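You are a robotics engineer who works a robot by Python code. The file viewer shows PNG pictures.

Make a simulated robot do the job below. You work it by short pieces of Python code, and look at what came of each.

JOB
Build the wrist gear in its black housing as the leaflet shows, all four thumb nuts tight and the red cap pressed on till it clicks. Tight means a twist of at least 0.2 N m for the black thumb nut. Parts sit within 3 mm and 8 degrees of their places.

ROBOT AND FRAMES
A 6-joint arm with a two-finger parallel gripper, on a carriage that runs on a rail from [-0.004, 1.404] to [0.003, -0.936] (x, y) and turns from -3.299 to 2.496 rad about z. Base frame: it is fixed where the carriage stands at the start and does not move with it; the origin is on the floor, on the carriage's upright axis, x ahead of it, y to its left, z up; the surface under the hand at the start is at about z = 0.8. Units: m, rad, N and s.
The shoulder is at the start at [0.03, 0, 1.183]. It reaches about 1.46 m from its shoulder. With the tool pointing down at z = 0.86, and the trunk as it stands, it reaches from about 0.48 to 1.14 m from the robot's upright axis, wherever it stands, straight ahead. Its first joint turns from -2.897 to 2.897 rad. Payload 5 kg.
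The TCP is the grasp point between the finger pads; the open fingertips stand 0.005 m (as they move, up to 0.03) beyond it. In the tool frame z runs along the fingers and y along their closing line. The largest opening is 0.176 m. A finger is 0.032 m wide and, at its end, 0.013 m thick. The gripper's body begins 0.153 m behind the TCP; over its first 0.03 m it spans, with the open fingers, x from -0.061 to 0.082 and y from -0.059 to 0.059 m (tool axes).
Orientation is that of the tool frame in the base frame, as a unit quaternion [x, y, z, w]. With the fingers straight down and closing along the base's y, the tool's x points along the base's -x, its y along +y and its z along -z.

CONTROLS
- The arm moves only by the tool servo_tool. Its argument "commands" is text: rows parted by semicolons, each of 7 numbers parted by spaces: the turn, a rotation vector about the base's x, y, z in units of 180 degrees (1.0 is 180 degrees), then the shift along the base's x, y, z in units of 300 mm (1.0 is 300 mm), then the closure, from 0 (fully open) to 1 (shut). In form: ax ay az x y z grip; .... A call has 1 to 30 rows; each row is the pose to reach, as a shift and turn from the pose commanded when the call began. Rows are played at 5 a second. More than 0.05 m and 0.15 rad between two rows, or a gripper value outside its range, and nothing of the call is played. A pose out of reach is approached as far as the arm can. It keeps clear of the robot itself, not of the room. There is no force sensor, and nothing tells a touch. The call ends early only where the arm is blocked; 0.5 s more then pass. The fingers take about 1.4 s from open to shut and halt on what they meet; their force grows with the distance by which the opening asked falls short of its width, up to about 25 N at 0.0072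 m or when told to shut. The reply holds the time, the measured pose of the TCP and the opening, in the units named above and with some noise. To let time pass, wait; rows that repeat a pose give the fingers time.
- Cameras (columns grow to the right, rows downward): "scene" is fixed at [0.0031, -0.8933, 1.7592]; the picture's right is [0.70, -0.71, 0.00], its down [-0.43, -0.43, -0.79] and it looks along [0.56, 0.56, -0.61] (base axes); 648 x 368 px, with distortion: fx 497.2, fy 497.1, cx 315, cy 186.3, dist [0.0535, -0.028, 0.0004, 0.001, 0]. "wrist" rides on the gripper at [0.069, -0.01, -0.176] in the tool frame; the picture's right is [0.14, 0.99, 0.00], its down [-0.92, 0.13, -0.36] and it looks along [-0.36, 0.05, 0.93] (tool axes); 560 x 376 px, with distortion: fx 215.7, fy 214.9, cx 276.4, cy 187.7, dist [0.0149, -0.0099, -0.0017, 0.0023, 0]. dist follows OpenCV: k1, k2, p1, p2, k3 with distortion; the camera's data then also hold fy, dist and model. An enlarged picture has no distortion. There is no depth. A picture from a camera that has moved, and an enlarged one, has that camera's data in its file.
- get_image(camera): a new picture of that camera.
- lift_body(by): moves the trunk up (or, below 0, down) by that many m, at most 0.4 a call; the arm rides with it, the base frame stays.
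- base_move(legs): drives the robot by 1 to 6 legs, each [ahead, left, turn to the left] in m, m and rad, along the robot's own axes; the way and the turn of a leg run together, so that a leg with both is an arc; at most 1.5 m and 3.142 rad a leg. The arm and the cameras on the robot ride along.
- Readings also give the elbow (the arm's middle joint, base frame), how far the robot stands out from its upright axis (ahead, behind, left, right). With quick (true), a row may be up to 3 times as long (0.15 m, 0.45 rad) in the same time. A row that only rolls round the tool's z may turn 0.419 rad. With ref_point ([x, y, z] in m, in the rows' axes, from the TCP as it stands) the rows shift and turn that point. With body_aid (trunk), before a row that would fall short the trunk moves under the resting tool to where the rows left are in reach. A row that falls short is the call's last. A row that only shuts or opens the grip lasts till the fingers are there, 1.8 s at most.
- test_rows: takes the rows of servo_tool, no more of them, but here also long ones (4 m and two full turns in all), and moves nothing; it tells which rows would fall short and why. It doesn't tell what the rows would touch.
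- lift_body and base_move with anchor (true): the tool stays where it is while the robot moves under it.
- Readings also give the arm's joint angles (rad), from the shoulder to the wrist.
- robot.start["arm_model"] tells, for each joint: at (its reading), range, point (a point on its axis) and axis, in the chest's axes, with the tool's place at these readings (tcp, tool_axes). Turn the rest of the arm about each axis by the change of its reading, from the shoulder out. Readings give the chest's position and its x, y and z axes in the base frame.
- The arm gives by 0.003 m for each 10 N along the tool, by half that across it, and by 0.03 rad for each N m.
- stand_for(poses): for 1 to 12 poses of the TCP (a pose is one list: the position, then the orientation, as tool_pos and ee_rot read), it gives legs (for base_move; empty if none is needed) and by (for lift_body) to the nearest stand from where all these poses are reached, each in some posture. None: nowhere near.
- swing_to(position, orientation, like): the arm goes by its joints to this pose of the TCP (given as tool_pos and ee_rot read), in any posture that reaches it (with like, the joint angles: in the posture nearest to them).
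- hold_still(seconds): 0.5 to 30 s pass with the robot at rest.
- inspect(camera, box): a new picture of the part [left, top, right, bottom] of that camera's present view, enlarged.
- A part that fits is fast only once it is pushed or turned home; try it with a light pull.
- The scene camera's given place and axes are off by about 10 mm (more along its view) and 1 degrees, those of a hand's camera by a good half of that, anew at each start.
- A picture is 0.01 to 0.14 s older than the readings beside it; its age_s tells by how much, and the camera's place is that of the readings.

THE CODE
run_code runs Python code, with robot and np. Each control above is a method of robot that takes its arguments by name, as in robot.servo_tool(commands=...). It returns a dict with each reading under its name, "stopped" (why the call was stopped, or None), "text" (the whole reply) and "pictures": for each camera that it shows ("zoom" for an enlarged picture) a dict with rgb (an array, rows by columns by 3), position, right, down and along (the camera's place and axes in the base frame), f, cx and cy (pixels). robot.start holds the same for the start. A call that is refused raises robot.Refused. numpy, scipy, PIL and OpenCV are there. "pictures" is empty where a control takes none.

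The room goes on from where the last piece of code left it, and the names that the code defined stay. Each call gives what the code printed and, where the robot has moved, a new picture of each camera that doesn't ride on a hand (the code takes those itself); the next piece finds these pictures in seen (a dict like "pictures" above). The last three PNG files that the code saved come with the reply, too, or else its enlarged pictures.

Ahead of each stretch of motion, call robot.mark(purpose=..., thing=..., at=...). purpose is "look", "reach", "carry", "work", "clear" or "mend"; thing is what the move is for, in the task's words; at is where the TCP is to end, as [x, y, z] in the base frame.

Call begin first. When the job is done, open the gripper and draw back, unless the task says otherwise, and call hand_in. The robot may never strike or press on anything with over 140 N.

Request:
begin()

```text
The code runs in /workdir/runs/start0.
t: 0.0
tool_pos: [0.604, -0.609, 1.1619]
ee_rot: [0.0, 1.0, -0.001, 0.001]
grip_width: 0.1761
joint angles: [0.815, 0.606, 0.0, 1.494, 0.0, 1.044, -0.815]
elbow: [0.3081, -0.2961, 1.6929]
trunk travel left (down, up): [-0.15, 0.2]
robot x, y, heading: [0.0013, -0.0059, -0.007]
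stands out: [0.672, 0.247, 1.635, 1.166]
chest position: [-0.0007, 0.0002, 1.1829]
chest axes: [[1.0, 0.0, 0.0], [0.0, 1.0, 0.0], [0.0, 0.0, 1.0]]
at 0 s; pictures: scene
```

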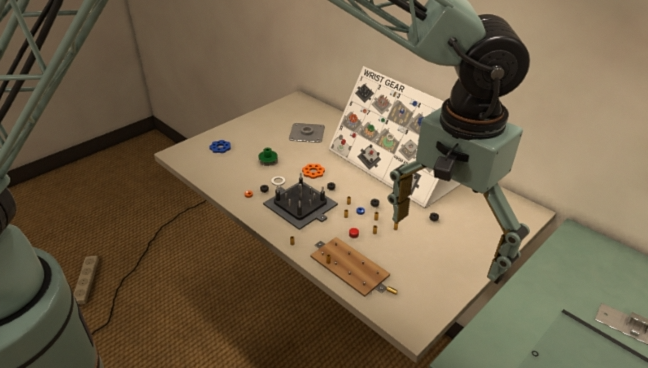

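```python
print(robot.start.keys())
print(robot.start['text'])
print(robot.start['arm_model'])
from PIL import Image
def save(p,name): Image.fromarray(p['rgb']).save(name)
r=robot.inspect(camera='scene',box=[325,60,465,210]); print(r['text']); p=r['pictures']['zoom']; print({k:v for k,v in p.items() if k!='rgb'}, p['rgb'].shape); save(p,'a.png')
r=robot.inspect(camera='scene',box=[200,110,345,235]); save(r['pictures']['zoom'],'b.png')
r=robot.inspect(camera='scene',box=[280,175,450,305]); save(r['pictures']['zoom'],'c.png')
```

```text
dict_keys(['stopped', 'text', 't', 'tool_pos', 'ee_rot', 'grip_width', 'joint angles', 'elbow', 'trunk travel left (down, up)', 'robot x, y, heading', 'stands out', 'chest position', 'chest axes', 'pictures', 'arm_model'])
t: 0.0
tool_pos: [0.604, -0.609, 1.1619]
ee_rot: [0.0, 1.0, -0.001, 0.001]
grip_width: 0.1761
joint angles: [0.815, 0.606, 0.0, 1.494, 0.0, 1.044, -0.815]
elbow: [0.3081, -0.2961, 1.6929]
trunk travel left (down, up): [-0.15, 0.2]
robot x, y, heading: [0.0013, -0.0059, -0.007]
stands out: [0.672, 0.247, 1.635, 1.166]
chest position: [-0.0007, 0.0002, 1.1829]
chest axes: [[1.0, 0.0, 0.0], [0.0, 1.0, 0.0], [0.0, 0.0, 1.0]]
{'at': [0.81455, 0.60493, 0.0, 1.4933, 0.0, 1.04353, -0.81437], 'range': [[-2.86234, 2.86234], [-1.46608, 2.05949], [0.0, 0.0], [0.03491, 2.56563], [-2.86234, 2.86234], [-2.00713, 2.00713], [-3.00197, 3.00197]], 'point': [[0.03, 0.0, -0.178], [0.03, 0.0, 0.0], [0.1061, -0.0806, 0.1603], [0.3089, -0.2956, 0.5088], [0.4137, -0.4067, 0.4719], [0.6034, -0.6078, 0.3109], [0.6034, -0.6078, 0.2409]], 'axis': [[0.0, 0.0, -1.0], [0.7274, 0.6862, 0.0], [0.0, 0.0, 0.0], [0.7274, 0.6862, 0.0], [0.593, -0.6286, -0.5032], [0.7274, 0.6863, 0.0], [-0.0001, 0.0, -1.0]], 'slides': [False, False, False, False, False, False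, False], 'tcp': [0.6034, -0.6078, -0.0221], 'tool_axes': [[-1.0, 0.0001, 0.0001], [0.0001, 1.0, 0.0], [-0.0001, 0.0, -1.0]]}
2.49 times; it has an f, cx and cy of its own
{'position': array([ 0.0031, -0.8933,  1.7592]), 'right': array([ 0.7038, -0.7104,  0.    ]), 'down': array([-0.4313, -0.4272, -0.7946]), 'along': array([ 0.5645,  0.5592, -0.6071]), 'f': 1236.8, 'cx': 126.1, 'cy': 313.1, 'age_s': 0.071} (372, 648, 3)
at 0 s; pictures: a.png, b.png, c.png
```

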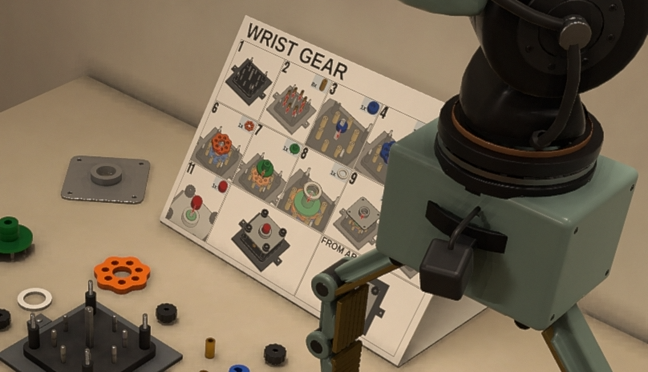

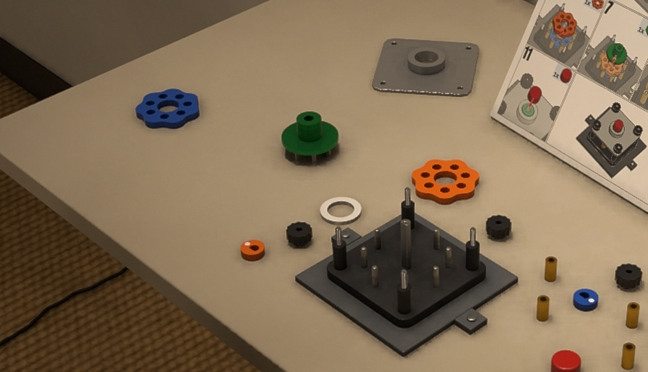

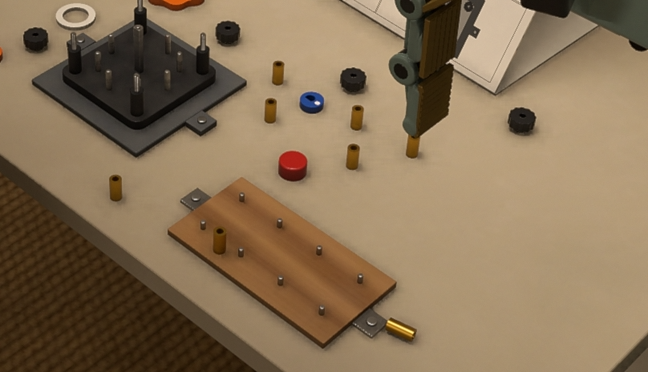

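```python
r=robot.get_image(camera='wrist'); p=r['pictures']['wrist']; print({k:v for k,v in p.items() if k!='rgb'}); 
Image.fromarray(p['rgb']).resize((1120,752),Image.LANCZOS).save('a.png')
r=robot.inspect(camera='scene',box=[335,65,430,125]); save(r['pictures']['zoom'],'b.png'); print(r['text'])
r=robot.inspect(camera='scene',box=[328,105,428,175]); save(r['pictures']['zoom'],'c.png');print(r['text'])
print({k:v for k,v in robot.start['pictures']['scene'].items() if k!='rgb'})
```

```text
{'position': array([ 0.5337, -0.6184,  1.3372]), 'right': array([-0.1384,  0.9904, -0.0013]), 'down': array([0.923 , 0.1295, 0.3622]), 'along': array([ 0.3589,  0.0491, -0.932 ]), 'f': 215.7, 'cx': 276.4, 'cy': 187.7, 'fy': 214.9, 'dist': array([ 0.0149, -0.0099, -0.0017,  0.0023,  0.    ]), 'model': 'radial', 'age_s': 0.018}
6.22 times; it has an f, cx and cy of its own
5.32 times; it has an f, cx and cy of its own
{'position': array([ 0.0031, -0.8933,  1.7592]), 'right': array([ 0.7038, -0.7104,  0.    ]), 'down': array([-0.4313, -0.4272, -0.7946]), 'along': array([ 0.5645,  0.5592, -0.6071]), 'f': 497.2, 'cx': 315.0, 'cy': 186.3, 'fy': 497.1, 'dist': array([ 0.0535, -0.028 ,  0.0004,  0.001 ,  0.    ]), 'model': 'radial', 'age_s': 0.071}
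at 0 s; pictures: a.png, b.png, c.png
```

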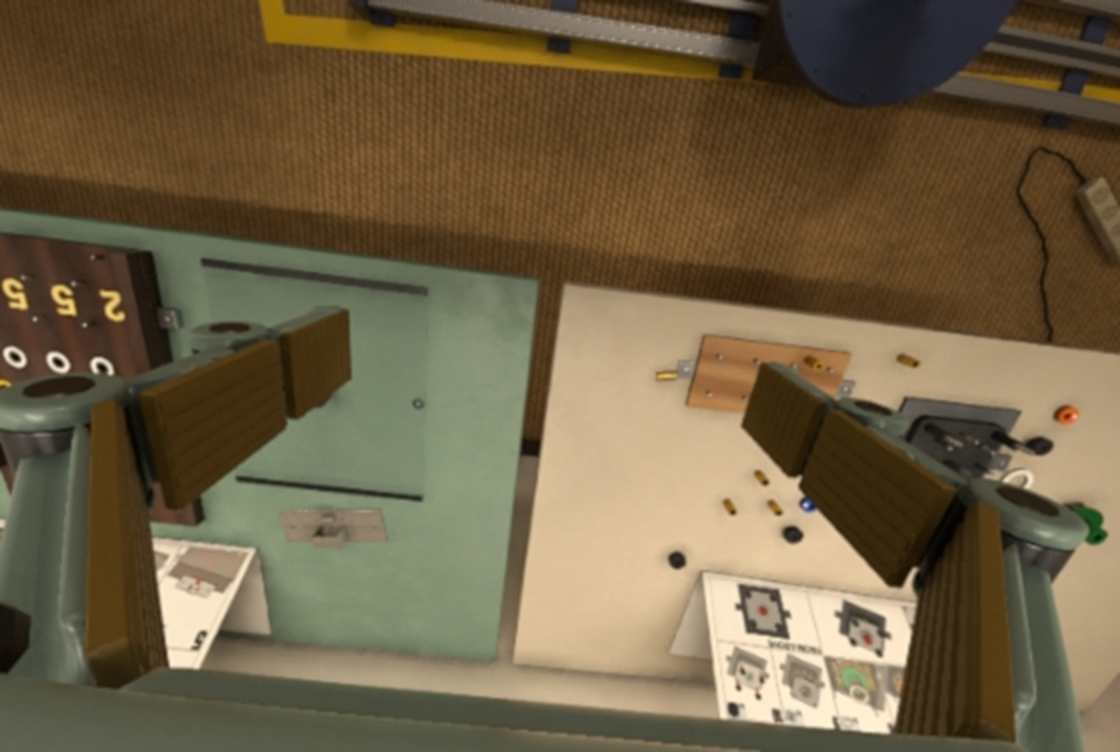

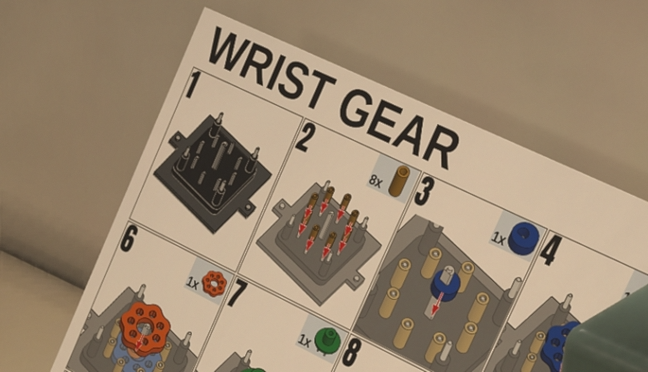

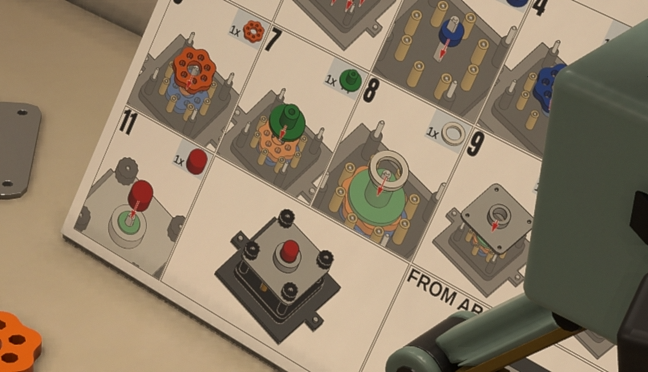

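```python
Z={}
def zoom(cam,box,name=None):
    r=robot.inspect(camera=cam,box=box); p=r['pictures']['zoom']
    if name: save(p,name)
    return p
Z['h']=zoom('scene',[248,168,356,229],'a.png')
Z['s']=zoom('scene',[335,185,443,246],'b.png')
Z['w']=zoom('scene',[295,235,403,296],'c.png')
for k in Z: print({a:v for a,v in Z[k].items() if a!='rgb'})
```

```text
{'position': array([ 0.0031, -0.8933,  1.7592]), 'right': array([ 0.7038, -0.7104,  0.    ]), 'down': array([-0.4313, -0.4272, -0.7946]), 'along': array([ 0.5645,  0.5592, -0.6071]), 'f': 2986.2, 'cx': 401.9, 'cy': 112.9, 'age_s': 0.071}
{'position': array([ 0.0031, -0.8933,  1.7592]), 'right': array([ 0.7038, -0.7104,  0.    ]), 'down': array([-0.4313, -0.4272, -0.7946]), 'along': array([ 0.5645,  0.5592, -0.6071]), 'f': 2997.4, 'cx': -120.4, 'cy': 10.2, 'age_s': 0.071}
{'position': array([ 0.0031, -0.8933,  1.7592]), 'right': array([ 0.7038, -0.7104,  0.    ]), 'down': array([-0.4313, -0.4272, -0.7946]), 'along': array([ 0.5645,  0.5592, -0.6071]), 'f': 2990.7, 'cx': 120.0, 'cy': -289.3, 'age_s': 0.071}
at 0 s; pictures: a.png, b.png, c.png
```

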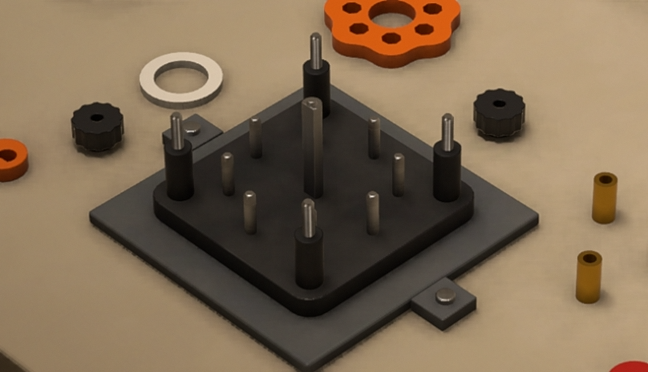

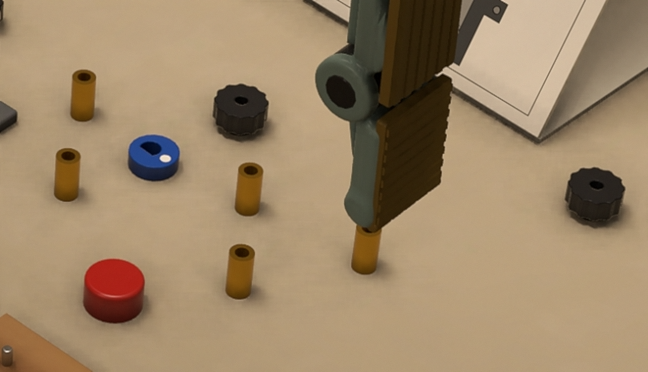

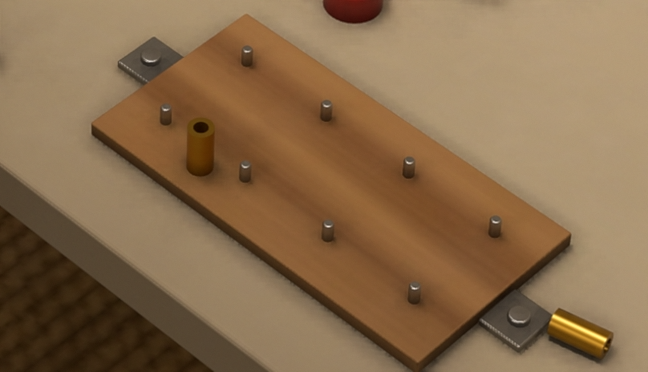

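```python
Z['l']=zoom('scene',[200,130,308,191],'a.png')
Z['m']=zoom('scene',[250,118,358,179],'b.png')
Z['o']=zoom('scene',[235,150,343,211],'c.png')
```

```text
at 0 s; pictures: a.png, b.png, c.png
```

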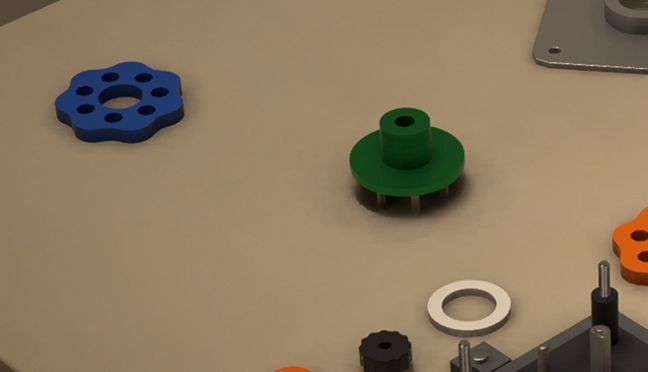

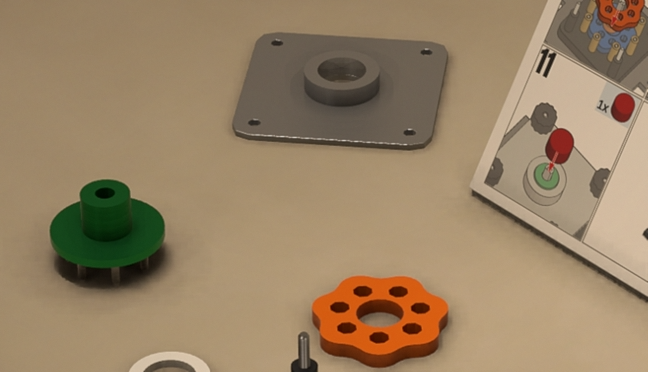

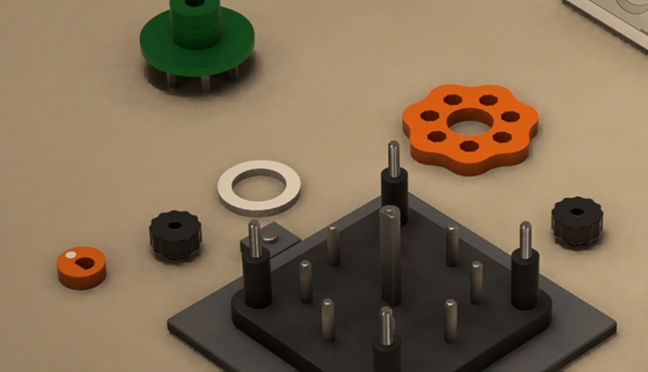

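```python
import cv2, time, pickle
from scipy.spatial.transform import Rotation as Rot
from scipy.optimize import least_squares
np.set_printoptions(precision=4,suppress=True,linewidth=160)
def camR(p): return np.array([p['right'],p['down'],p['along']]).T
def ray(p,u,v):
    if 'dist' in p:
        K=np.array([[p['f'],0,p['cx']],[0,p.get('fy',p['f']),p['cy']],[0,0,1.]])
        x,y=cv2.undistortPoints(np.array([[[u,v]]],float),K,np.array(p['dist']))[0,0]
    else: x,y=(u-p['cx'])/p['f'],(v-p['cy'])/p['f']
    d=camR(p)@np.array([x,y,1.]); return np.array(p['position']),d/np.linalg.norm(d)
def onz(p,u,v,z):
    o,d=ray(p,u,v); return o+d*(z-o[2])/d[2]
def tri(rays):
    A=np.zeros((3,3));b=np.zeros(3)
    for o,d in rays:
        M=np.eye(3)-np.outer(d,d);A+=M;b+=M@o
    x=np.linalg.solve(A,b); return x,[np.linalg.norm(np.cross(x-o,d)) for o,d in rays]
W0=robot.get_image(camera='wrist')['pictures']['wrist']
print(tri([ray(W0,338,280),ray(Z['s'],595,190)]))
print(tri([ray(W0,396,267),ray(Z['s'],241,105)]))
print(tri([ray(W0,533.5,207),ray(Z['o'],81,265)]))
for n,k,u,v in [('plateL','h',90,215),('plateR','h',538,215),('plateF','h',307,366),('postL','h',179,195),('postR','h',446,195),('postF','h',309,283),('shaft','h',313,194),
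 ('s1','s',83,116),('s2','s',67,195),('s3','s',248,210),('s4','s',239,293),('s5','s',365,268),('bcam','s',154,165),('cap','s',114,302),('nutA','s',241,120),('nutB','s',595,205),('s6','w',201,168),('s7','w',581,337),
 ('bdisc','l',120,106),('green','l',407,188),('washer','l',469,309),('lid','m',341,92),('odisc','m',380,324),('ocam','o',82,273),('nutC','o',176,244),('nutD','o',578,230)]:
    print(n,onz(Z[k],u,v,0.8))
print('s8',onz(robot.start['pictures']['scene'],292.5,244,0.8))
for i in range(4):
    r=robot.get_image(camera='wrist'); print(r.keys(), r['pictures']['wrist']['position'], r['pictures']['wrist']['along'], r['text'])
```

```text
(array([ 0.9839, -0.3817,  0.8493]), [np.float64(0.00566896523902557), np.float64(0.005668965239025642)])
(array([ 0.8908, -0.2504,  0.8772]), [np.float64(0.0009323242999347769), np.float64(0.0009323242999347471)])
(array([0.6899, 0.0653, 0.8401]), [np.float64(0.002641857943734203), np.float64(0.0026418579437340944)])
plateL [0.7233 0.0425 0.8   ]
plateR [ 0.883  -0.1187  0.8   ]
plateF [ 0.7221 -0.1174  0.8   ]
postL [0.7658 0.0225 0.8   ]
postR [ 0.8618 -0.0744  0.8   ]
postF [ 0.7648 -0.0744  0.8   ]
shaft [ 0.8145 -0.0255  0.8   ]
s1 [ 0.9047 -0.1444  0.8   ]
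s2 [ 0.8539 -0.1792  0.8   ]
s3 [ 0.9073 -0.2489  0.8   ]
s4 [ 0.8584 -0.2834  0.8   ]
s5 [ 0.9139 -0.3147  0.8   ]
bcam [ 0.9009 -0.1946  0.8   ]
cap [ 0.8125 -0.2458  0.8   ]
nutA [ 0.9583 -0.2029  0.8   ]
nutB [ 1.0289 -0.3664  0.8   ]
s6 [ 0.6845 -0.2684  0.8   ]
s7 [ 0.7256 -0.4466  0.8   ]
bdisc [0.8207 0.3893 0.8   ]
green [0.8837 0.2046 0.8   ]
washer [0.8317 0.0942 0.8   ]
lid [1.1049 0.2406 0.8   ]
odisc [0.9483 0.0507 0.8   ]
ocam [0.7186 0.1051 0.8   ]
nutC [0.7688 0.0892 0.8   ]
nutD [ 0.9257 -0.0522  0.8   ]
s8 [ 0.6652 -0.1501  0.8   ]
dict_keys(['stopped', 'text', 'taken', 'pictures']) [ 0.5337 -0.6184  1.3372] [ 0.3589  0.0491 -0.932 ] taken
dict_keys(['stopped', 'text', 'taken', 'pictures']) [ 0.5337 -0.6184  1.3372] [ 0.3589  0.0491 -0.932 ] taken
dict_keys(['stopped', 'text', 'taken', 'pictures']) [ 0.5337 -0.6184  1.3372] [ 0.3589  0.0491 -0.932 ] taken
dict_keys(['stopped', 'text', 'taken', 'pictures']) [ 0.5337 -0.6184  1.3372] [ 0.3589  0.0491 -0.932 ] taken
at 0 s; pictures: none, as the robot has not moved
```

```python
R0=np.diag([-1.,1,-1])
def Ryaw(deg): return Rot.from_euler('z',deg,degrees=True).as_matrix()@R0
S=dict(p=np.array([0.6035,-0.6083,1.1612]),R=R0.copy(),g=0.0,last=robot.start)
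LOG=[]
def gw(w): return float(np.clip(1-w/0.176,0,1))
def rv(R): return Rot.from_matrix(R).as_rotvec()
def meas(r=None):
    r=r or S['last']; return np.array(r['tool_pos']),Rot.from_quat(r['ee_rot']).as_matrix()
def rowstr(poses):
    return '; '.join(' '.join('%.6f'%x for x in list(rv(R@S['R'].T)/np.pi)+list((p-S['p'])/0.3)+[g]) for p,R,g in poses)
def play(poses,quiet=False):
    for i in range(0,len(poses),30):
        ch=poses[i:i+30]
        r=robot.servo_tool(commands=rowstr(ch))
        S['p'],S['R'],S['g']=ch[-1][0].copy(),ch[-1][1].copy(),ch[-1][2]; S['last']=r
        p,R=meas(r); LOG.append((S['p'].copy(),S['R'].copy(),S['g'],p,R,r['grip_width'],r['t'],r['joint angles']))
        if r['stopped']: print('STOPPED',r['text']); return r
    if not quiet: print('t',r['t'],'cmd',S['p'],'err mm',(p-S['p'])*1e3,'rot mrad',rv(R@S['R'].T)*1e3,'w',r['grip_width'])
    return r
def plan(wps,v=0.2,w=0.65,rad=0.04,vend=None):
    # wps: list of (p,R,g); None keeps the last value. rounded corners, eased speed
    P=[(S['p'],S['R'],S['g'])]
    for p,R,g in wps:
        P.append((P[-1][0] if p is None else np.array(p,float),P[-1][1] if R is None else R,P[-1][2] if g is None else g))
    X=[];a=np.zeros(3)
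    pts=[];Rs=[];gs=[]
    def lerp(A,B,t): return (A[0]+(B[0]-A[0])*t,Rot.from_rotvec(rv(B[1]@A[1].T)*t).as_matrix()@A[1],A[2]+(B[2]-A[2])*t)
    D=[P[0]]
    cur=P[0]
    for i in range(1,len(P)):
        if i<len(P)-1:
            l1=np.linalg.norm(P[i][0]-P[i-1][0]);l2=np.linalg.norm(P[i+1][0]-P[i][0])
            r_=min(rad,0.45*l1,0.45*l2)
            if r_>1e-4:
                A=lerp(P[i-1],P[i],1-r_/l1);B=lerp(P[i],P[i+1],r_/l2)
                D+=[lerp(cur,A,t) for t in np.linspace(0,1,31)[1:]]
                D+=[lerp(lerp(A,P[i],t),lerp(P[i],B,t),t) for t in np.linspace(0,1,16)[1:]]
                cur=B;continue
        D+=[lerp(cur,P[i],t) for t in np.linspace(0,1,31)[1:]];cur=P[i]
    dt=np.array([max(np.linalg.norm(b[0]-a[0])/v,np.linalg.norm(rv(b[1]@a[1].T))/w,abs(b[2]-a[2])/0.65,1e-7) for a,b in zip(D[:-1],D[1:])])
    s=np.r_[0,np.cumsum(dt)];T=s[-1]
    ta=min(0.5,T); n=max(1,int(np.ceil((T+ta)/0.2))); tt=np.linspace(0,T+ta,n+1)[1:]
    def prof(t):
        if t<ta: return t*t/(2*ta)
        if t<=T: return t-ta/2
        return T-(T+ta-t)**2/(2*ta)
    out=[]
    for t in tt:
        x=min(prof(t),T);i=min(np.searchsorted(s,x,side='right')-1,len(dt)-1)
        out.append(lerp(D[i],D[i+1],min(1,(x-s[i])/dt[i])))
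    out[-1]=P[-1]
    return out
def go(wps,**k): return play(plan(wps,**k))
V={}
def snap(name,show=None):
    p=robot.get_image(camera='wrist')['pictures']['wrist']; tp,tR=meas()
    V[name]=dict(full=p,tp=tp,tR=tR,cp=S['p'].copy(),cR=S['R'].copy(),w=S['last']['grip_width'],z={})
    if show: Image.fromarray(p['rgb']).resize((1120,752),Image.LANCZOS).save(show)
    return p
snap('v0')
robot.mark(purpose='reach',thing='brass sleeve',at=[0.64,-0.175,0.88])
r=go([([0.63,-0.28,1.06],Ryaw(15),0.0)])
print(r['text'])
snap('v1','a.png')
```

```text
t 2.8 cmd [ 0.63 -0.28  1.06] err mm [ 0.7 -0.9 -1. ] rot mrad [-7.9277 -1.0437 -1.1877] w 0.1761
t: 2.8
tool_pos: [0.6307, -0.2809, 1.059]
ee_rot: [-0.13, 0.992, -0.004, 0.0]
grip_width: 0.1761
joint angles: [0.433, 0.48, 0.0, 2.009, -0.012, 0.651, -0.682]
elbow: [0.3381, -0.141, 1.7411]
joints allow a turn about the tool's z of: [3.665, -2.269]
trunk travel left (down, up): [-0.15, 0.2]
robot x, y, heading: [0.0013, -0.0059, -0.007]
stands out: [0.701, 0.247, 1.635, 1.166]
chest position: [-0.0007, 0.0003, 1.1829]
chest axes: [[1.0, 0.0, 0.0], [0.0, 1.0, -0.0001], [0.0, 0.0001, 1.0]]
at 3 s; pictures: scene, a.png
```

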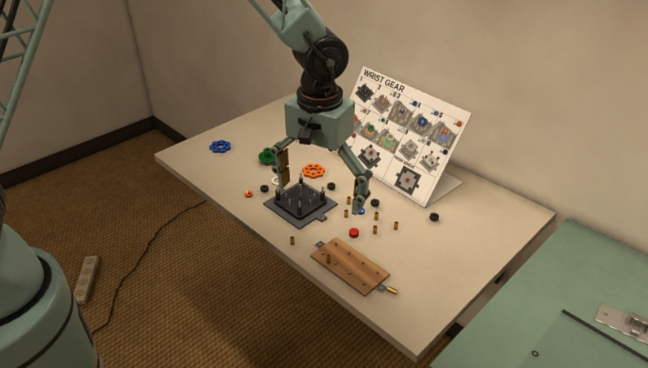

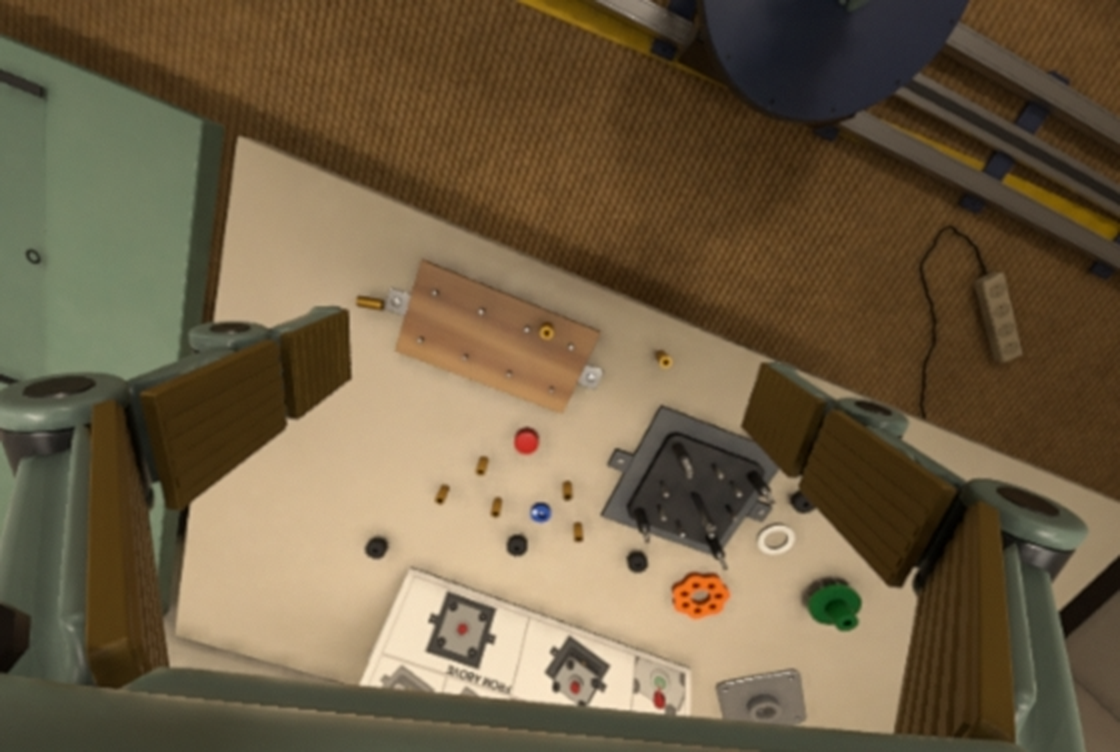

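```python
def big(p,name,s=2): 
    im=Image.fromarray(p['rgb']); im.resize((im.width*s,im.height*s),Image.BICUBIC).save(name)
big(zoom('scene',[375,85,475,146]),'a.png')
big(zoom('scene',[365,120,465,181]),'b.png')
big(zoom('scene',[345,145,445,206]),'c.png')
```

```text
at 3 s; pictures: a.png, b.png, c.png
```

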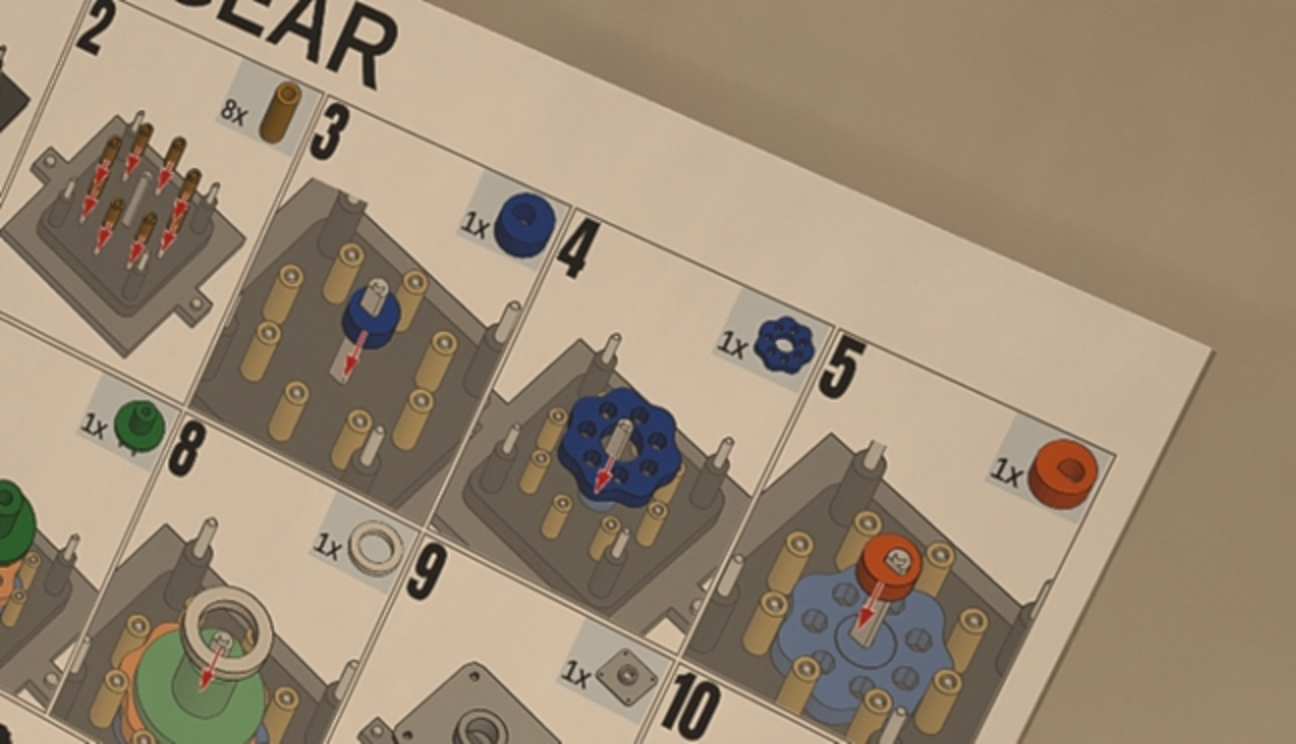

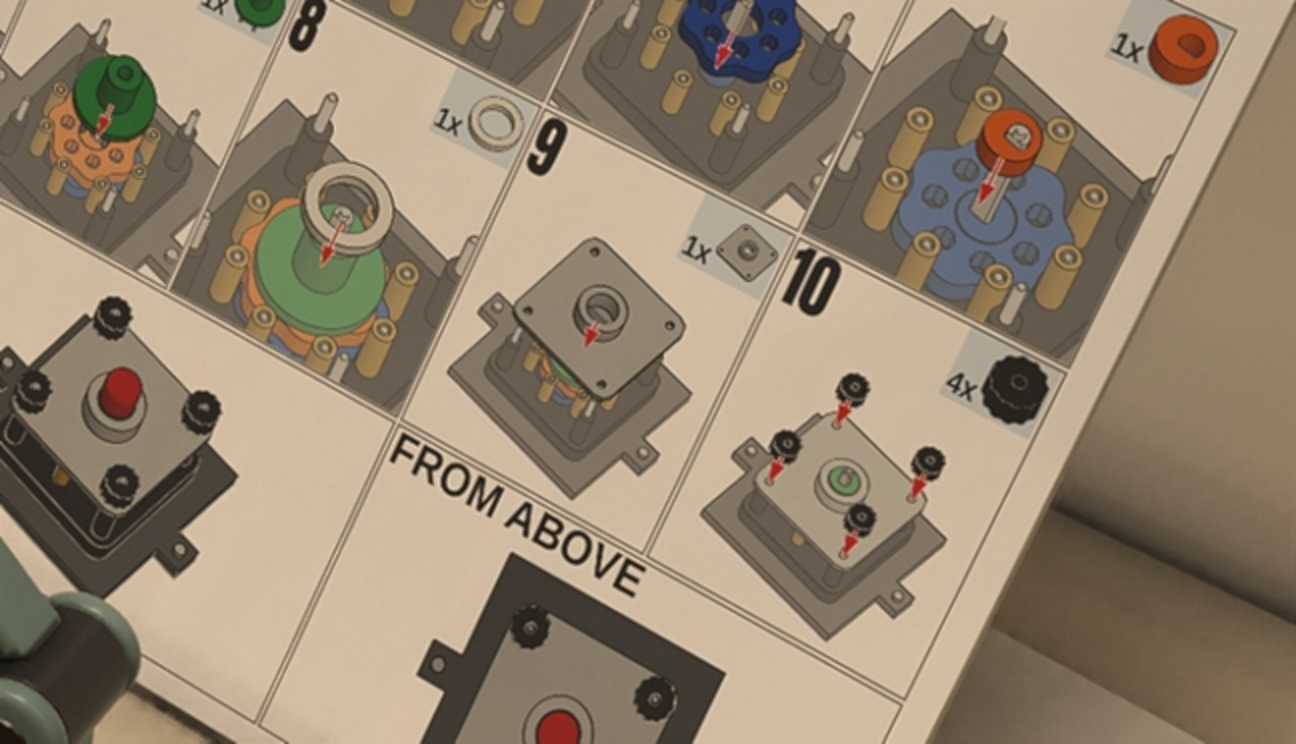

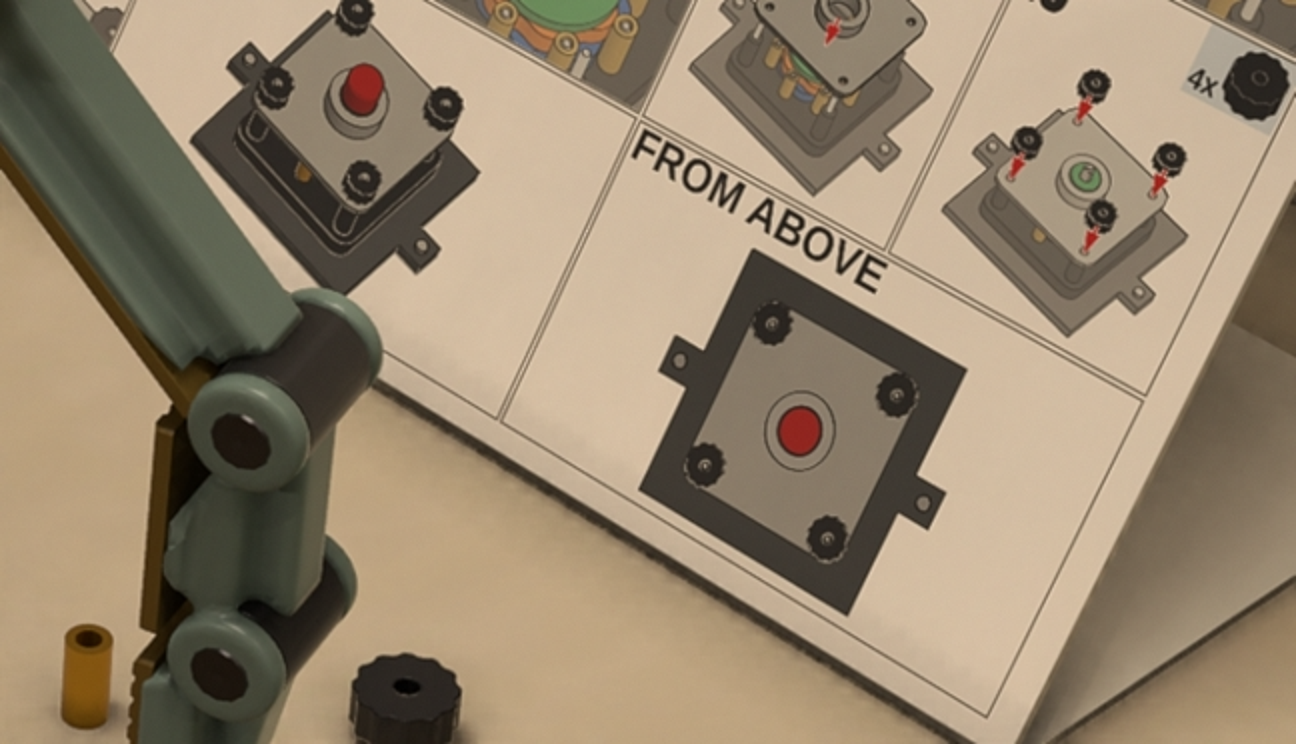

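```python
def mosaic(cam,box,s=6):
    f0,cx0,cy0,Wd,Ht={'wrist':(215.7,276.4,187.7,560,376),'scene':(497.2,315.,186.3,648,368)}[cam]
    F=f0*s; l,t,r_,b=box
    cx=(cx0-l)*s; cy=(cy0-t)*s; w=int((r_-l)*s);h=int((b-t)*s)
    acc=np.zeros((h,w,3),np.float32);wt=np.zeros((h,w),np.float32)
    tw,th=Wd/s,Ht/s
    nx=max(1,int(np.ceil((r_-l-tw)/(tw*0.93)))+1);ny=max(1,int(np.ceil((b-t-th)/(th*0.93)))+1)
    for x in np.linspace(l,max(l,r_-tw),nx):
        for y in np.linspace(t,max(t,b-th),ny):
            x=min(x,Wd-tw);y=min(y,Ht-th)
            p=robot.inspect(camera=cam,box=[int(x),int(y),int(x)+int(round(tw)),int(y)+int(round(th))])['pictures']['zoom']
            k=F/p['f'];M=np.array([[k,0,cx-k*p['cx']],[0,k,cy-k*p['cy']]])
            m=np.zeros(p['rgb'].shape[:2],np.float32);m[1:-1,1:-1]=1;m=cv2.distanceTransform(m.astype(np.uint8),cv2.DIST_L1,3).clip(0,10)+1e-3
            mw=cv2.warpAffine(m,M,(w,h));acc+=cv2.warpAffine(p['rgb'].astype(np.float32),M,(w,h),flags=cv2.INTER_CUBIC,borderMode=cv2.BORDER_REPLICATE)*mw[...,None];wt+=mw
    q={k:p[k] for k in ('position','right','down','along')};q.update(f=F,cx=cx,cy=cy,rgb=(acc/np.maximum(wt,1e-6)[...,None]).clip(0,255).astype(np.uint8))
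    tp,tR=meas();q.update(tp=tp,tR=tR,cp=S['p'].copy(),cR=S['R'].copy(),w=S['last']['grip_width'],cam=cam)
    return q
M={}
t0=time.time()
M['v1']=mosaic('wrist',[165,115,440,320]);print(time.time()-t0,M['v1']['rgb'].shape)
save(M['v1'],'a.png')
```

```text
17.839508533477783 (1230, 1650, 3)
at 3 s; pictures: a.png
```

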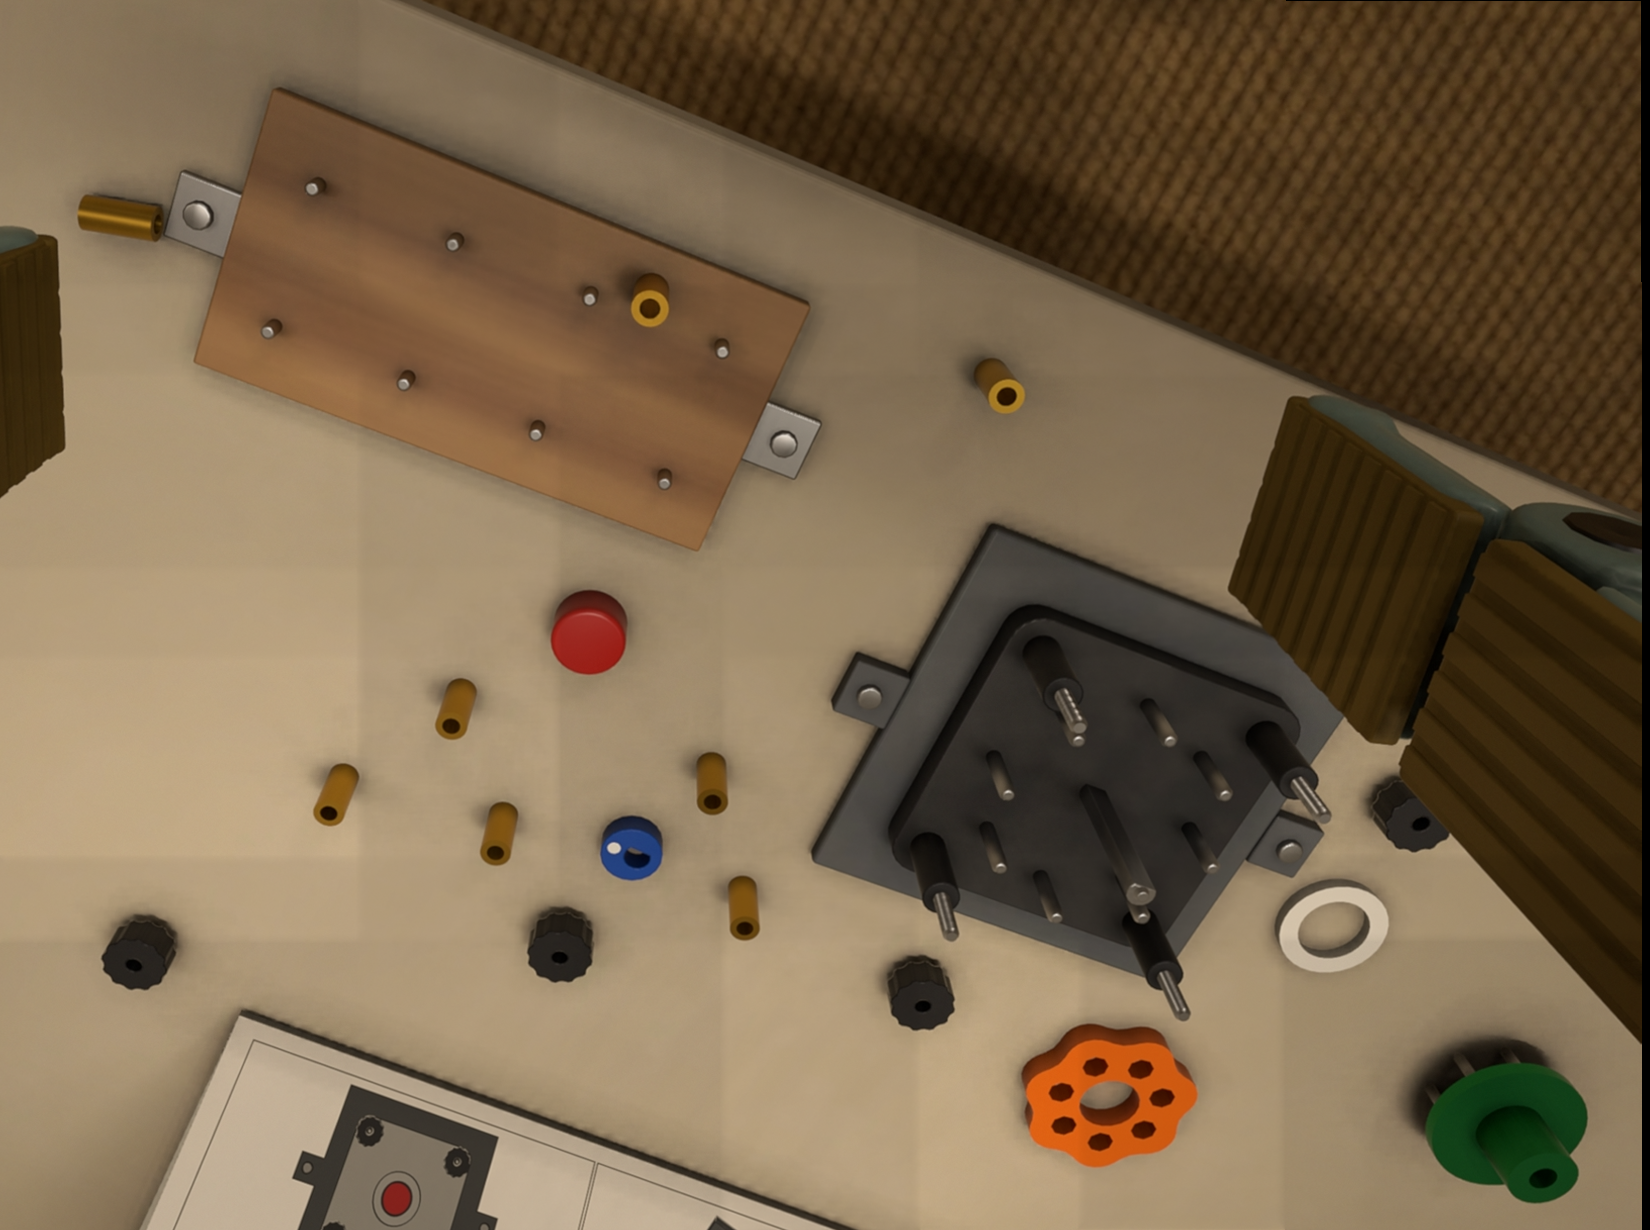

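```python
M['sc1']=mosaic('scene',[235,150,450,300]);save(M['sc1'],'a.png')
def darkc(p,u,v,r=14):
    im=p['rgb'].astype(float).sum(2);u0,v0=int(round(u)),int(round(v))
    c=im[v0-r:v0+r+1,u0-r:u0+r+1]
    lo=np.median(c[r-1:r+2,r-1:r+2]);
    yy,xx=np.mgrid[-r:r+1,-r:r+1];hi=np.median(c[(np.hypot(xx,yy)>r*0.8)&(np.hypot(xx,yy)<r)])
    m=(c<(lo+hi)/2).astype(np.uint8) if lo<hi else (c>(lo+hi)/2).astype(np.uint8)
    n,lab=cv2.connectedComponents(m,connectivity=4);m=lab==lab[r,r]
    return np.array([u0+xx[m].mean(),v0+yy[m].mean()]),m.sum()
OBS={}
OBS['v1']={k:darkc(M['v1'],*uv)[0] for k,uv in dict(s8=(1006,396),s6=(650,308),s4=(451,725),s5=(329,813),s3=(495,852),s2=(712,801),s1=(744,928),nB=(134,965),nA=(560,957),nD=(923,1006),nC=(1421,823)).items()}
print(OBS['v1'])
```

```text
{'s8': array([1006.2743,  396.1389]), 's6': array([649.4783, 308.2236]), 's4': array([450.7656, 725.7751]), 's5': array([328.2446, 812.8152]), 's3': array([495.0538, 852.414 ]), 's2': array([712. , 801.5]), 's1': array([744.2326, 928.    ]), 'nB': array([133.4759, 964.9379]), 'nA': array([559.3469, 957.1361]), 'nD': array([ 922.4113, 1005.9078]), 'nC': array([1420.5714,  823.4339])}
at 3 s; pictures: a.png
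```

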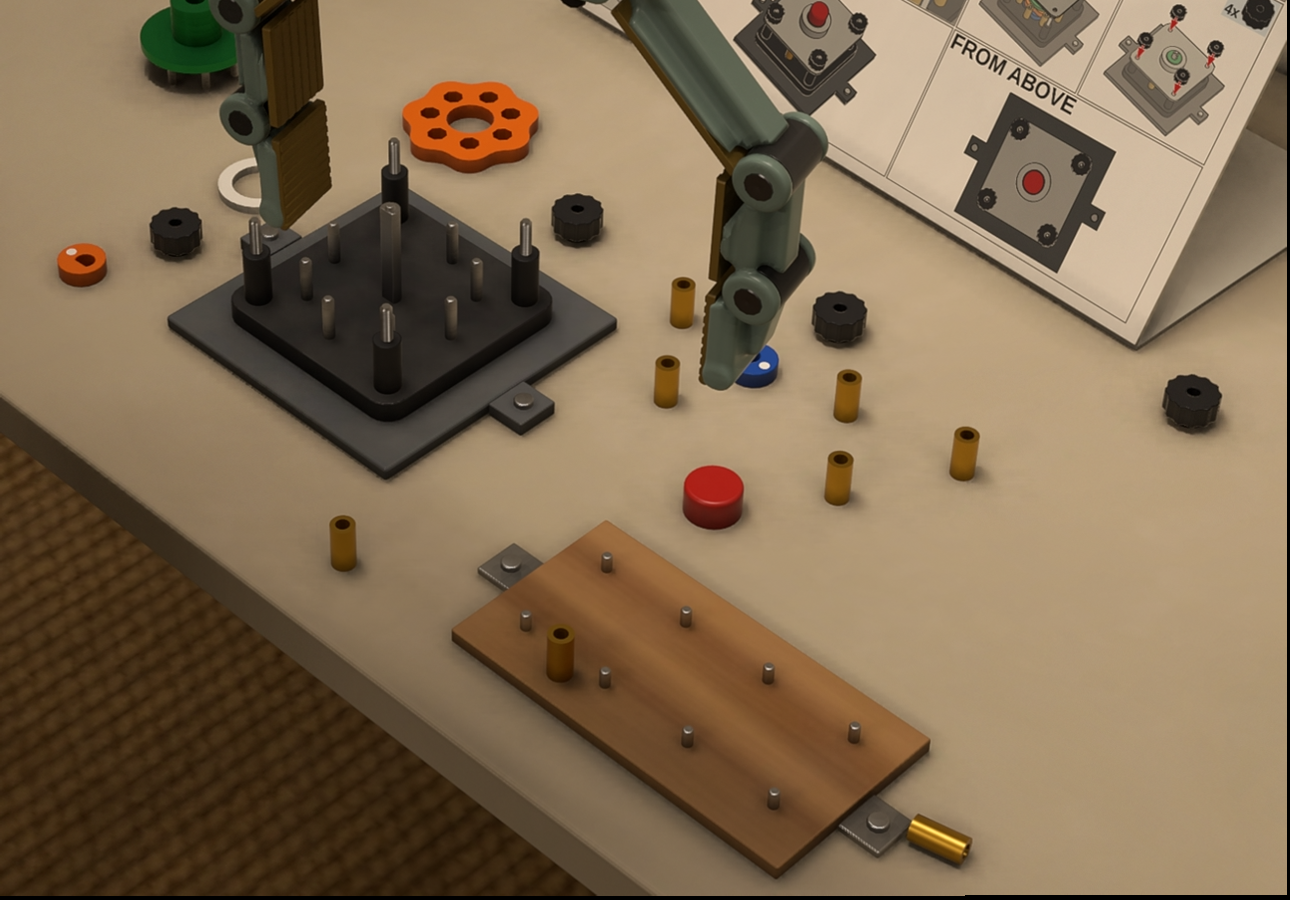

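```python
OBS['sc1']={k:darkc(M['sc1'],*uv,r=9)[0] for k,uv in dict(s8=(343,524),s6=(561,633),s4=(840,459),s5=(966,435),s3=(849,377),s2=(668,363),s1=(683,284),nB=(1193,392),nA=(840,308),nD=(578,210),nC=(175,223)).items()}
for k in OBS['v1']: print(k,OBS['sc1'][k],*tri([ray(M['v1'],*OBS['v1'][k]),ray(M['sc1'],*OBS['sc1'][k])]))
```

```text
s8 [342.069  523.8017] [ 0.6544 -0.1566  0.8373] [np.float64(0.0031449229424870594), np.float64(0.003144922942487323)]
s6 [560.5224 633.2015] [ 0.6731 -0.274   0.8367] [np.float64(0.0031844127831793254), np.float64(0.0031844127831792517)]
s4 [840.3398 458.9126] [ 0.8596 -0.2785  0.8185] [np.float64(0.0038106937745410194), np.float64(0.003810693774541166)]
s5 [966.5842 434.6139] [ 0.9181 -0.3089  0.8156] [np.float64(0.0033526856954481455), np.float64(0.0033526856954477838)]
s3 [849. 377.] [ 0.9114 -0.242   0.815 ] [np.float64(0.003993343604623821), np.float64(0.0039933436046235915)]
s2 [667.1196 362.663 ] [ 0.8514 -0.1751  0.821 ] [np.float64(0.004775485378625305), np.float64(0.004775485378625088)]
s1 [683.0602 283.9157] [ 0.9081 -0.1356  0.8147] [np.float64(0.00498687473836019), np.float64(0.004986874738360174)]
nB [1193.2874  391.4368] [ 1.034  -0.3615  0.8043] [np.float64(0.0023100761497530744), np.float64(0.00231007614975291)]
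nA [839.5263 307.1711] [ 0.9624 -0.1958  0.8025] [np.float64(0.004106211605740459), np.float64(0.0041062116057405135)]
nD [576.8382 208.1765] [ 0.9221 -0.0473  0.8084] [np.float64(0.0059318405549237995), np.float64(0.005931840554923463)]
nC [174.8194 222.0694] [0.7314 0.0433 0.8592] [np.float64(0.0018128892465764641), np.float64(0.001812889246576425)]
at 3 s; pictures: none, as the robot has not moved
```

```python
r=go([([0.655,-0.157,0.95],Ryaw(45),0.0)])
M['v2']=mosaic('wrist',[100,100,400,330]);save(M['v2'],'a.png')
```

```text
t 4.6 cmd [ 0.655 -0.157  0.95 ] err mm [0.9 0.1 1.2] rot mrad [-4.9088  6.6251  4.9532] w 0.1761
at 5 s; pictures: scene, a.png
```

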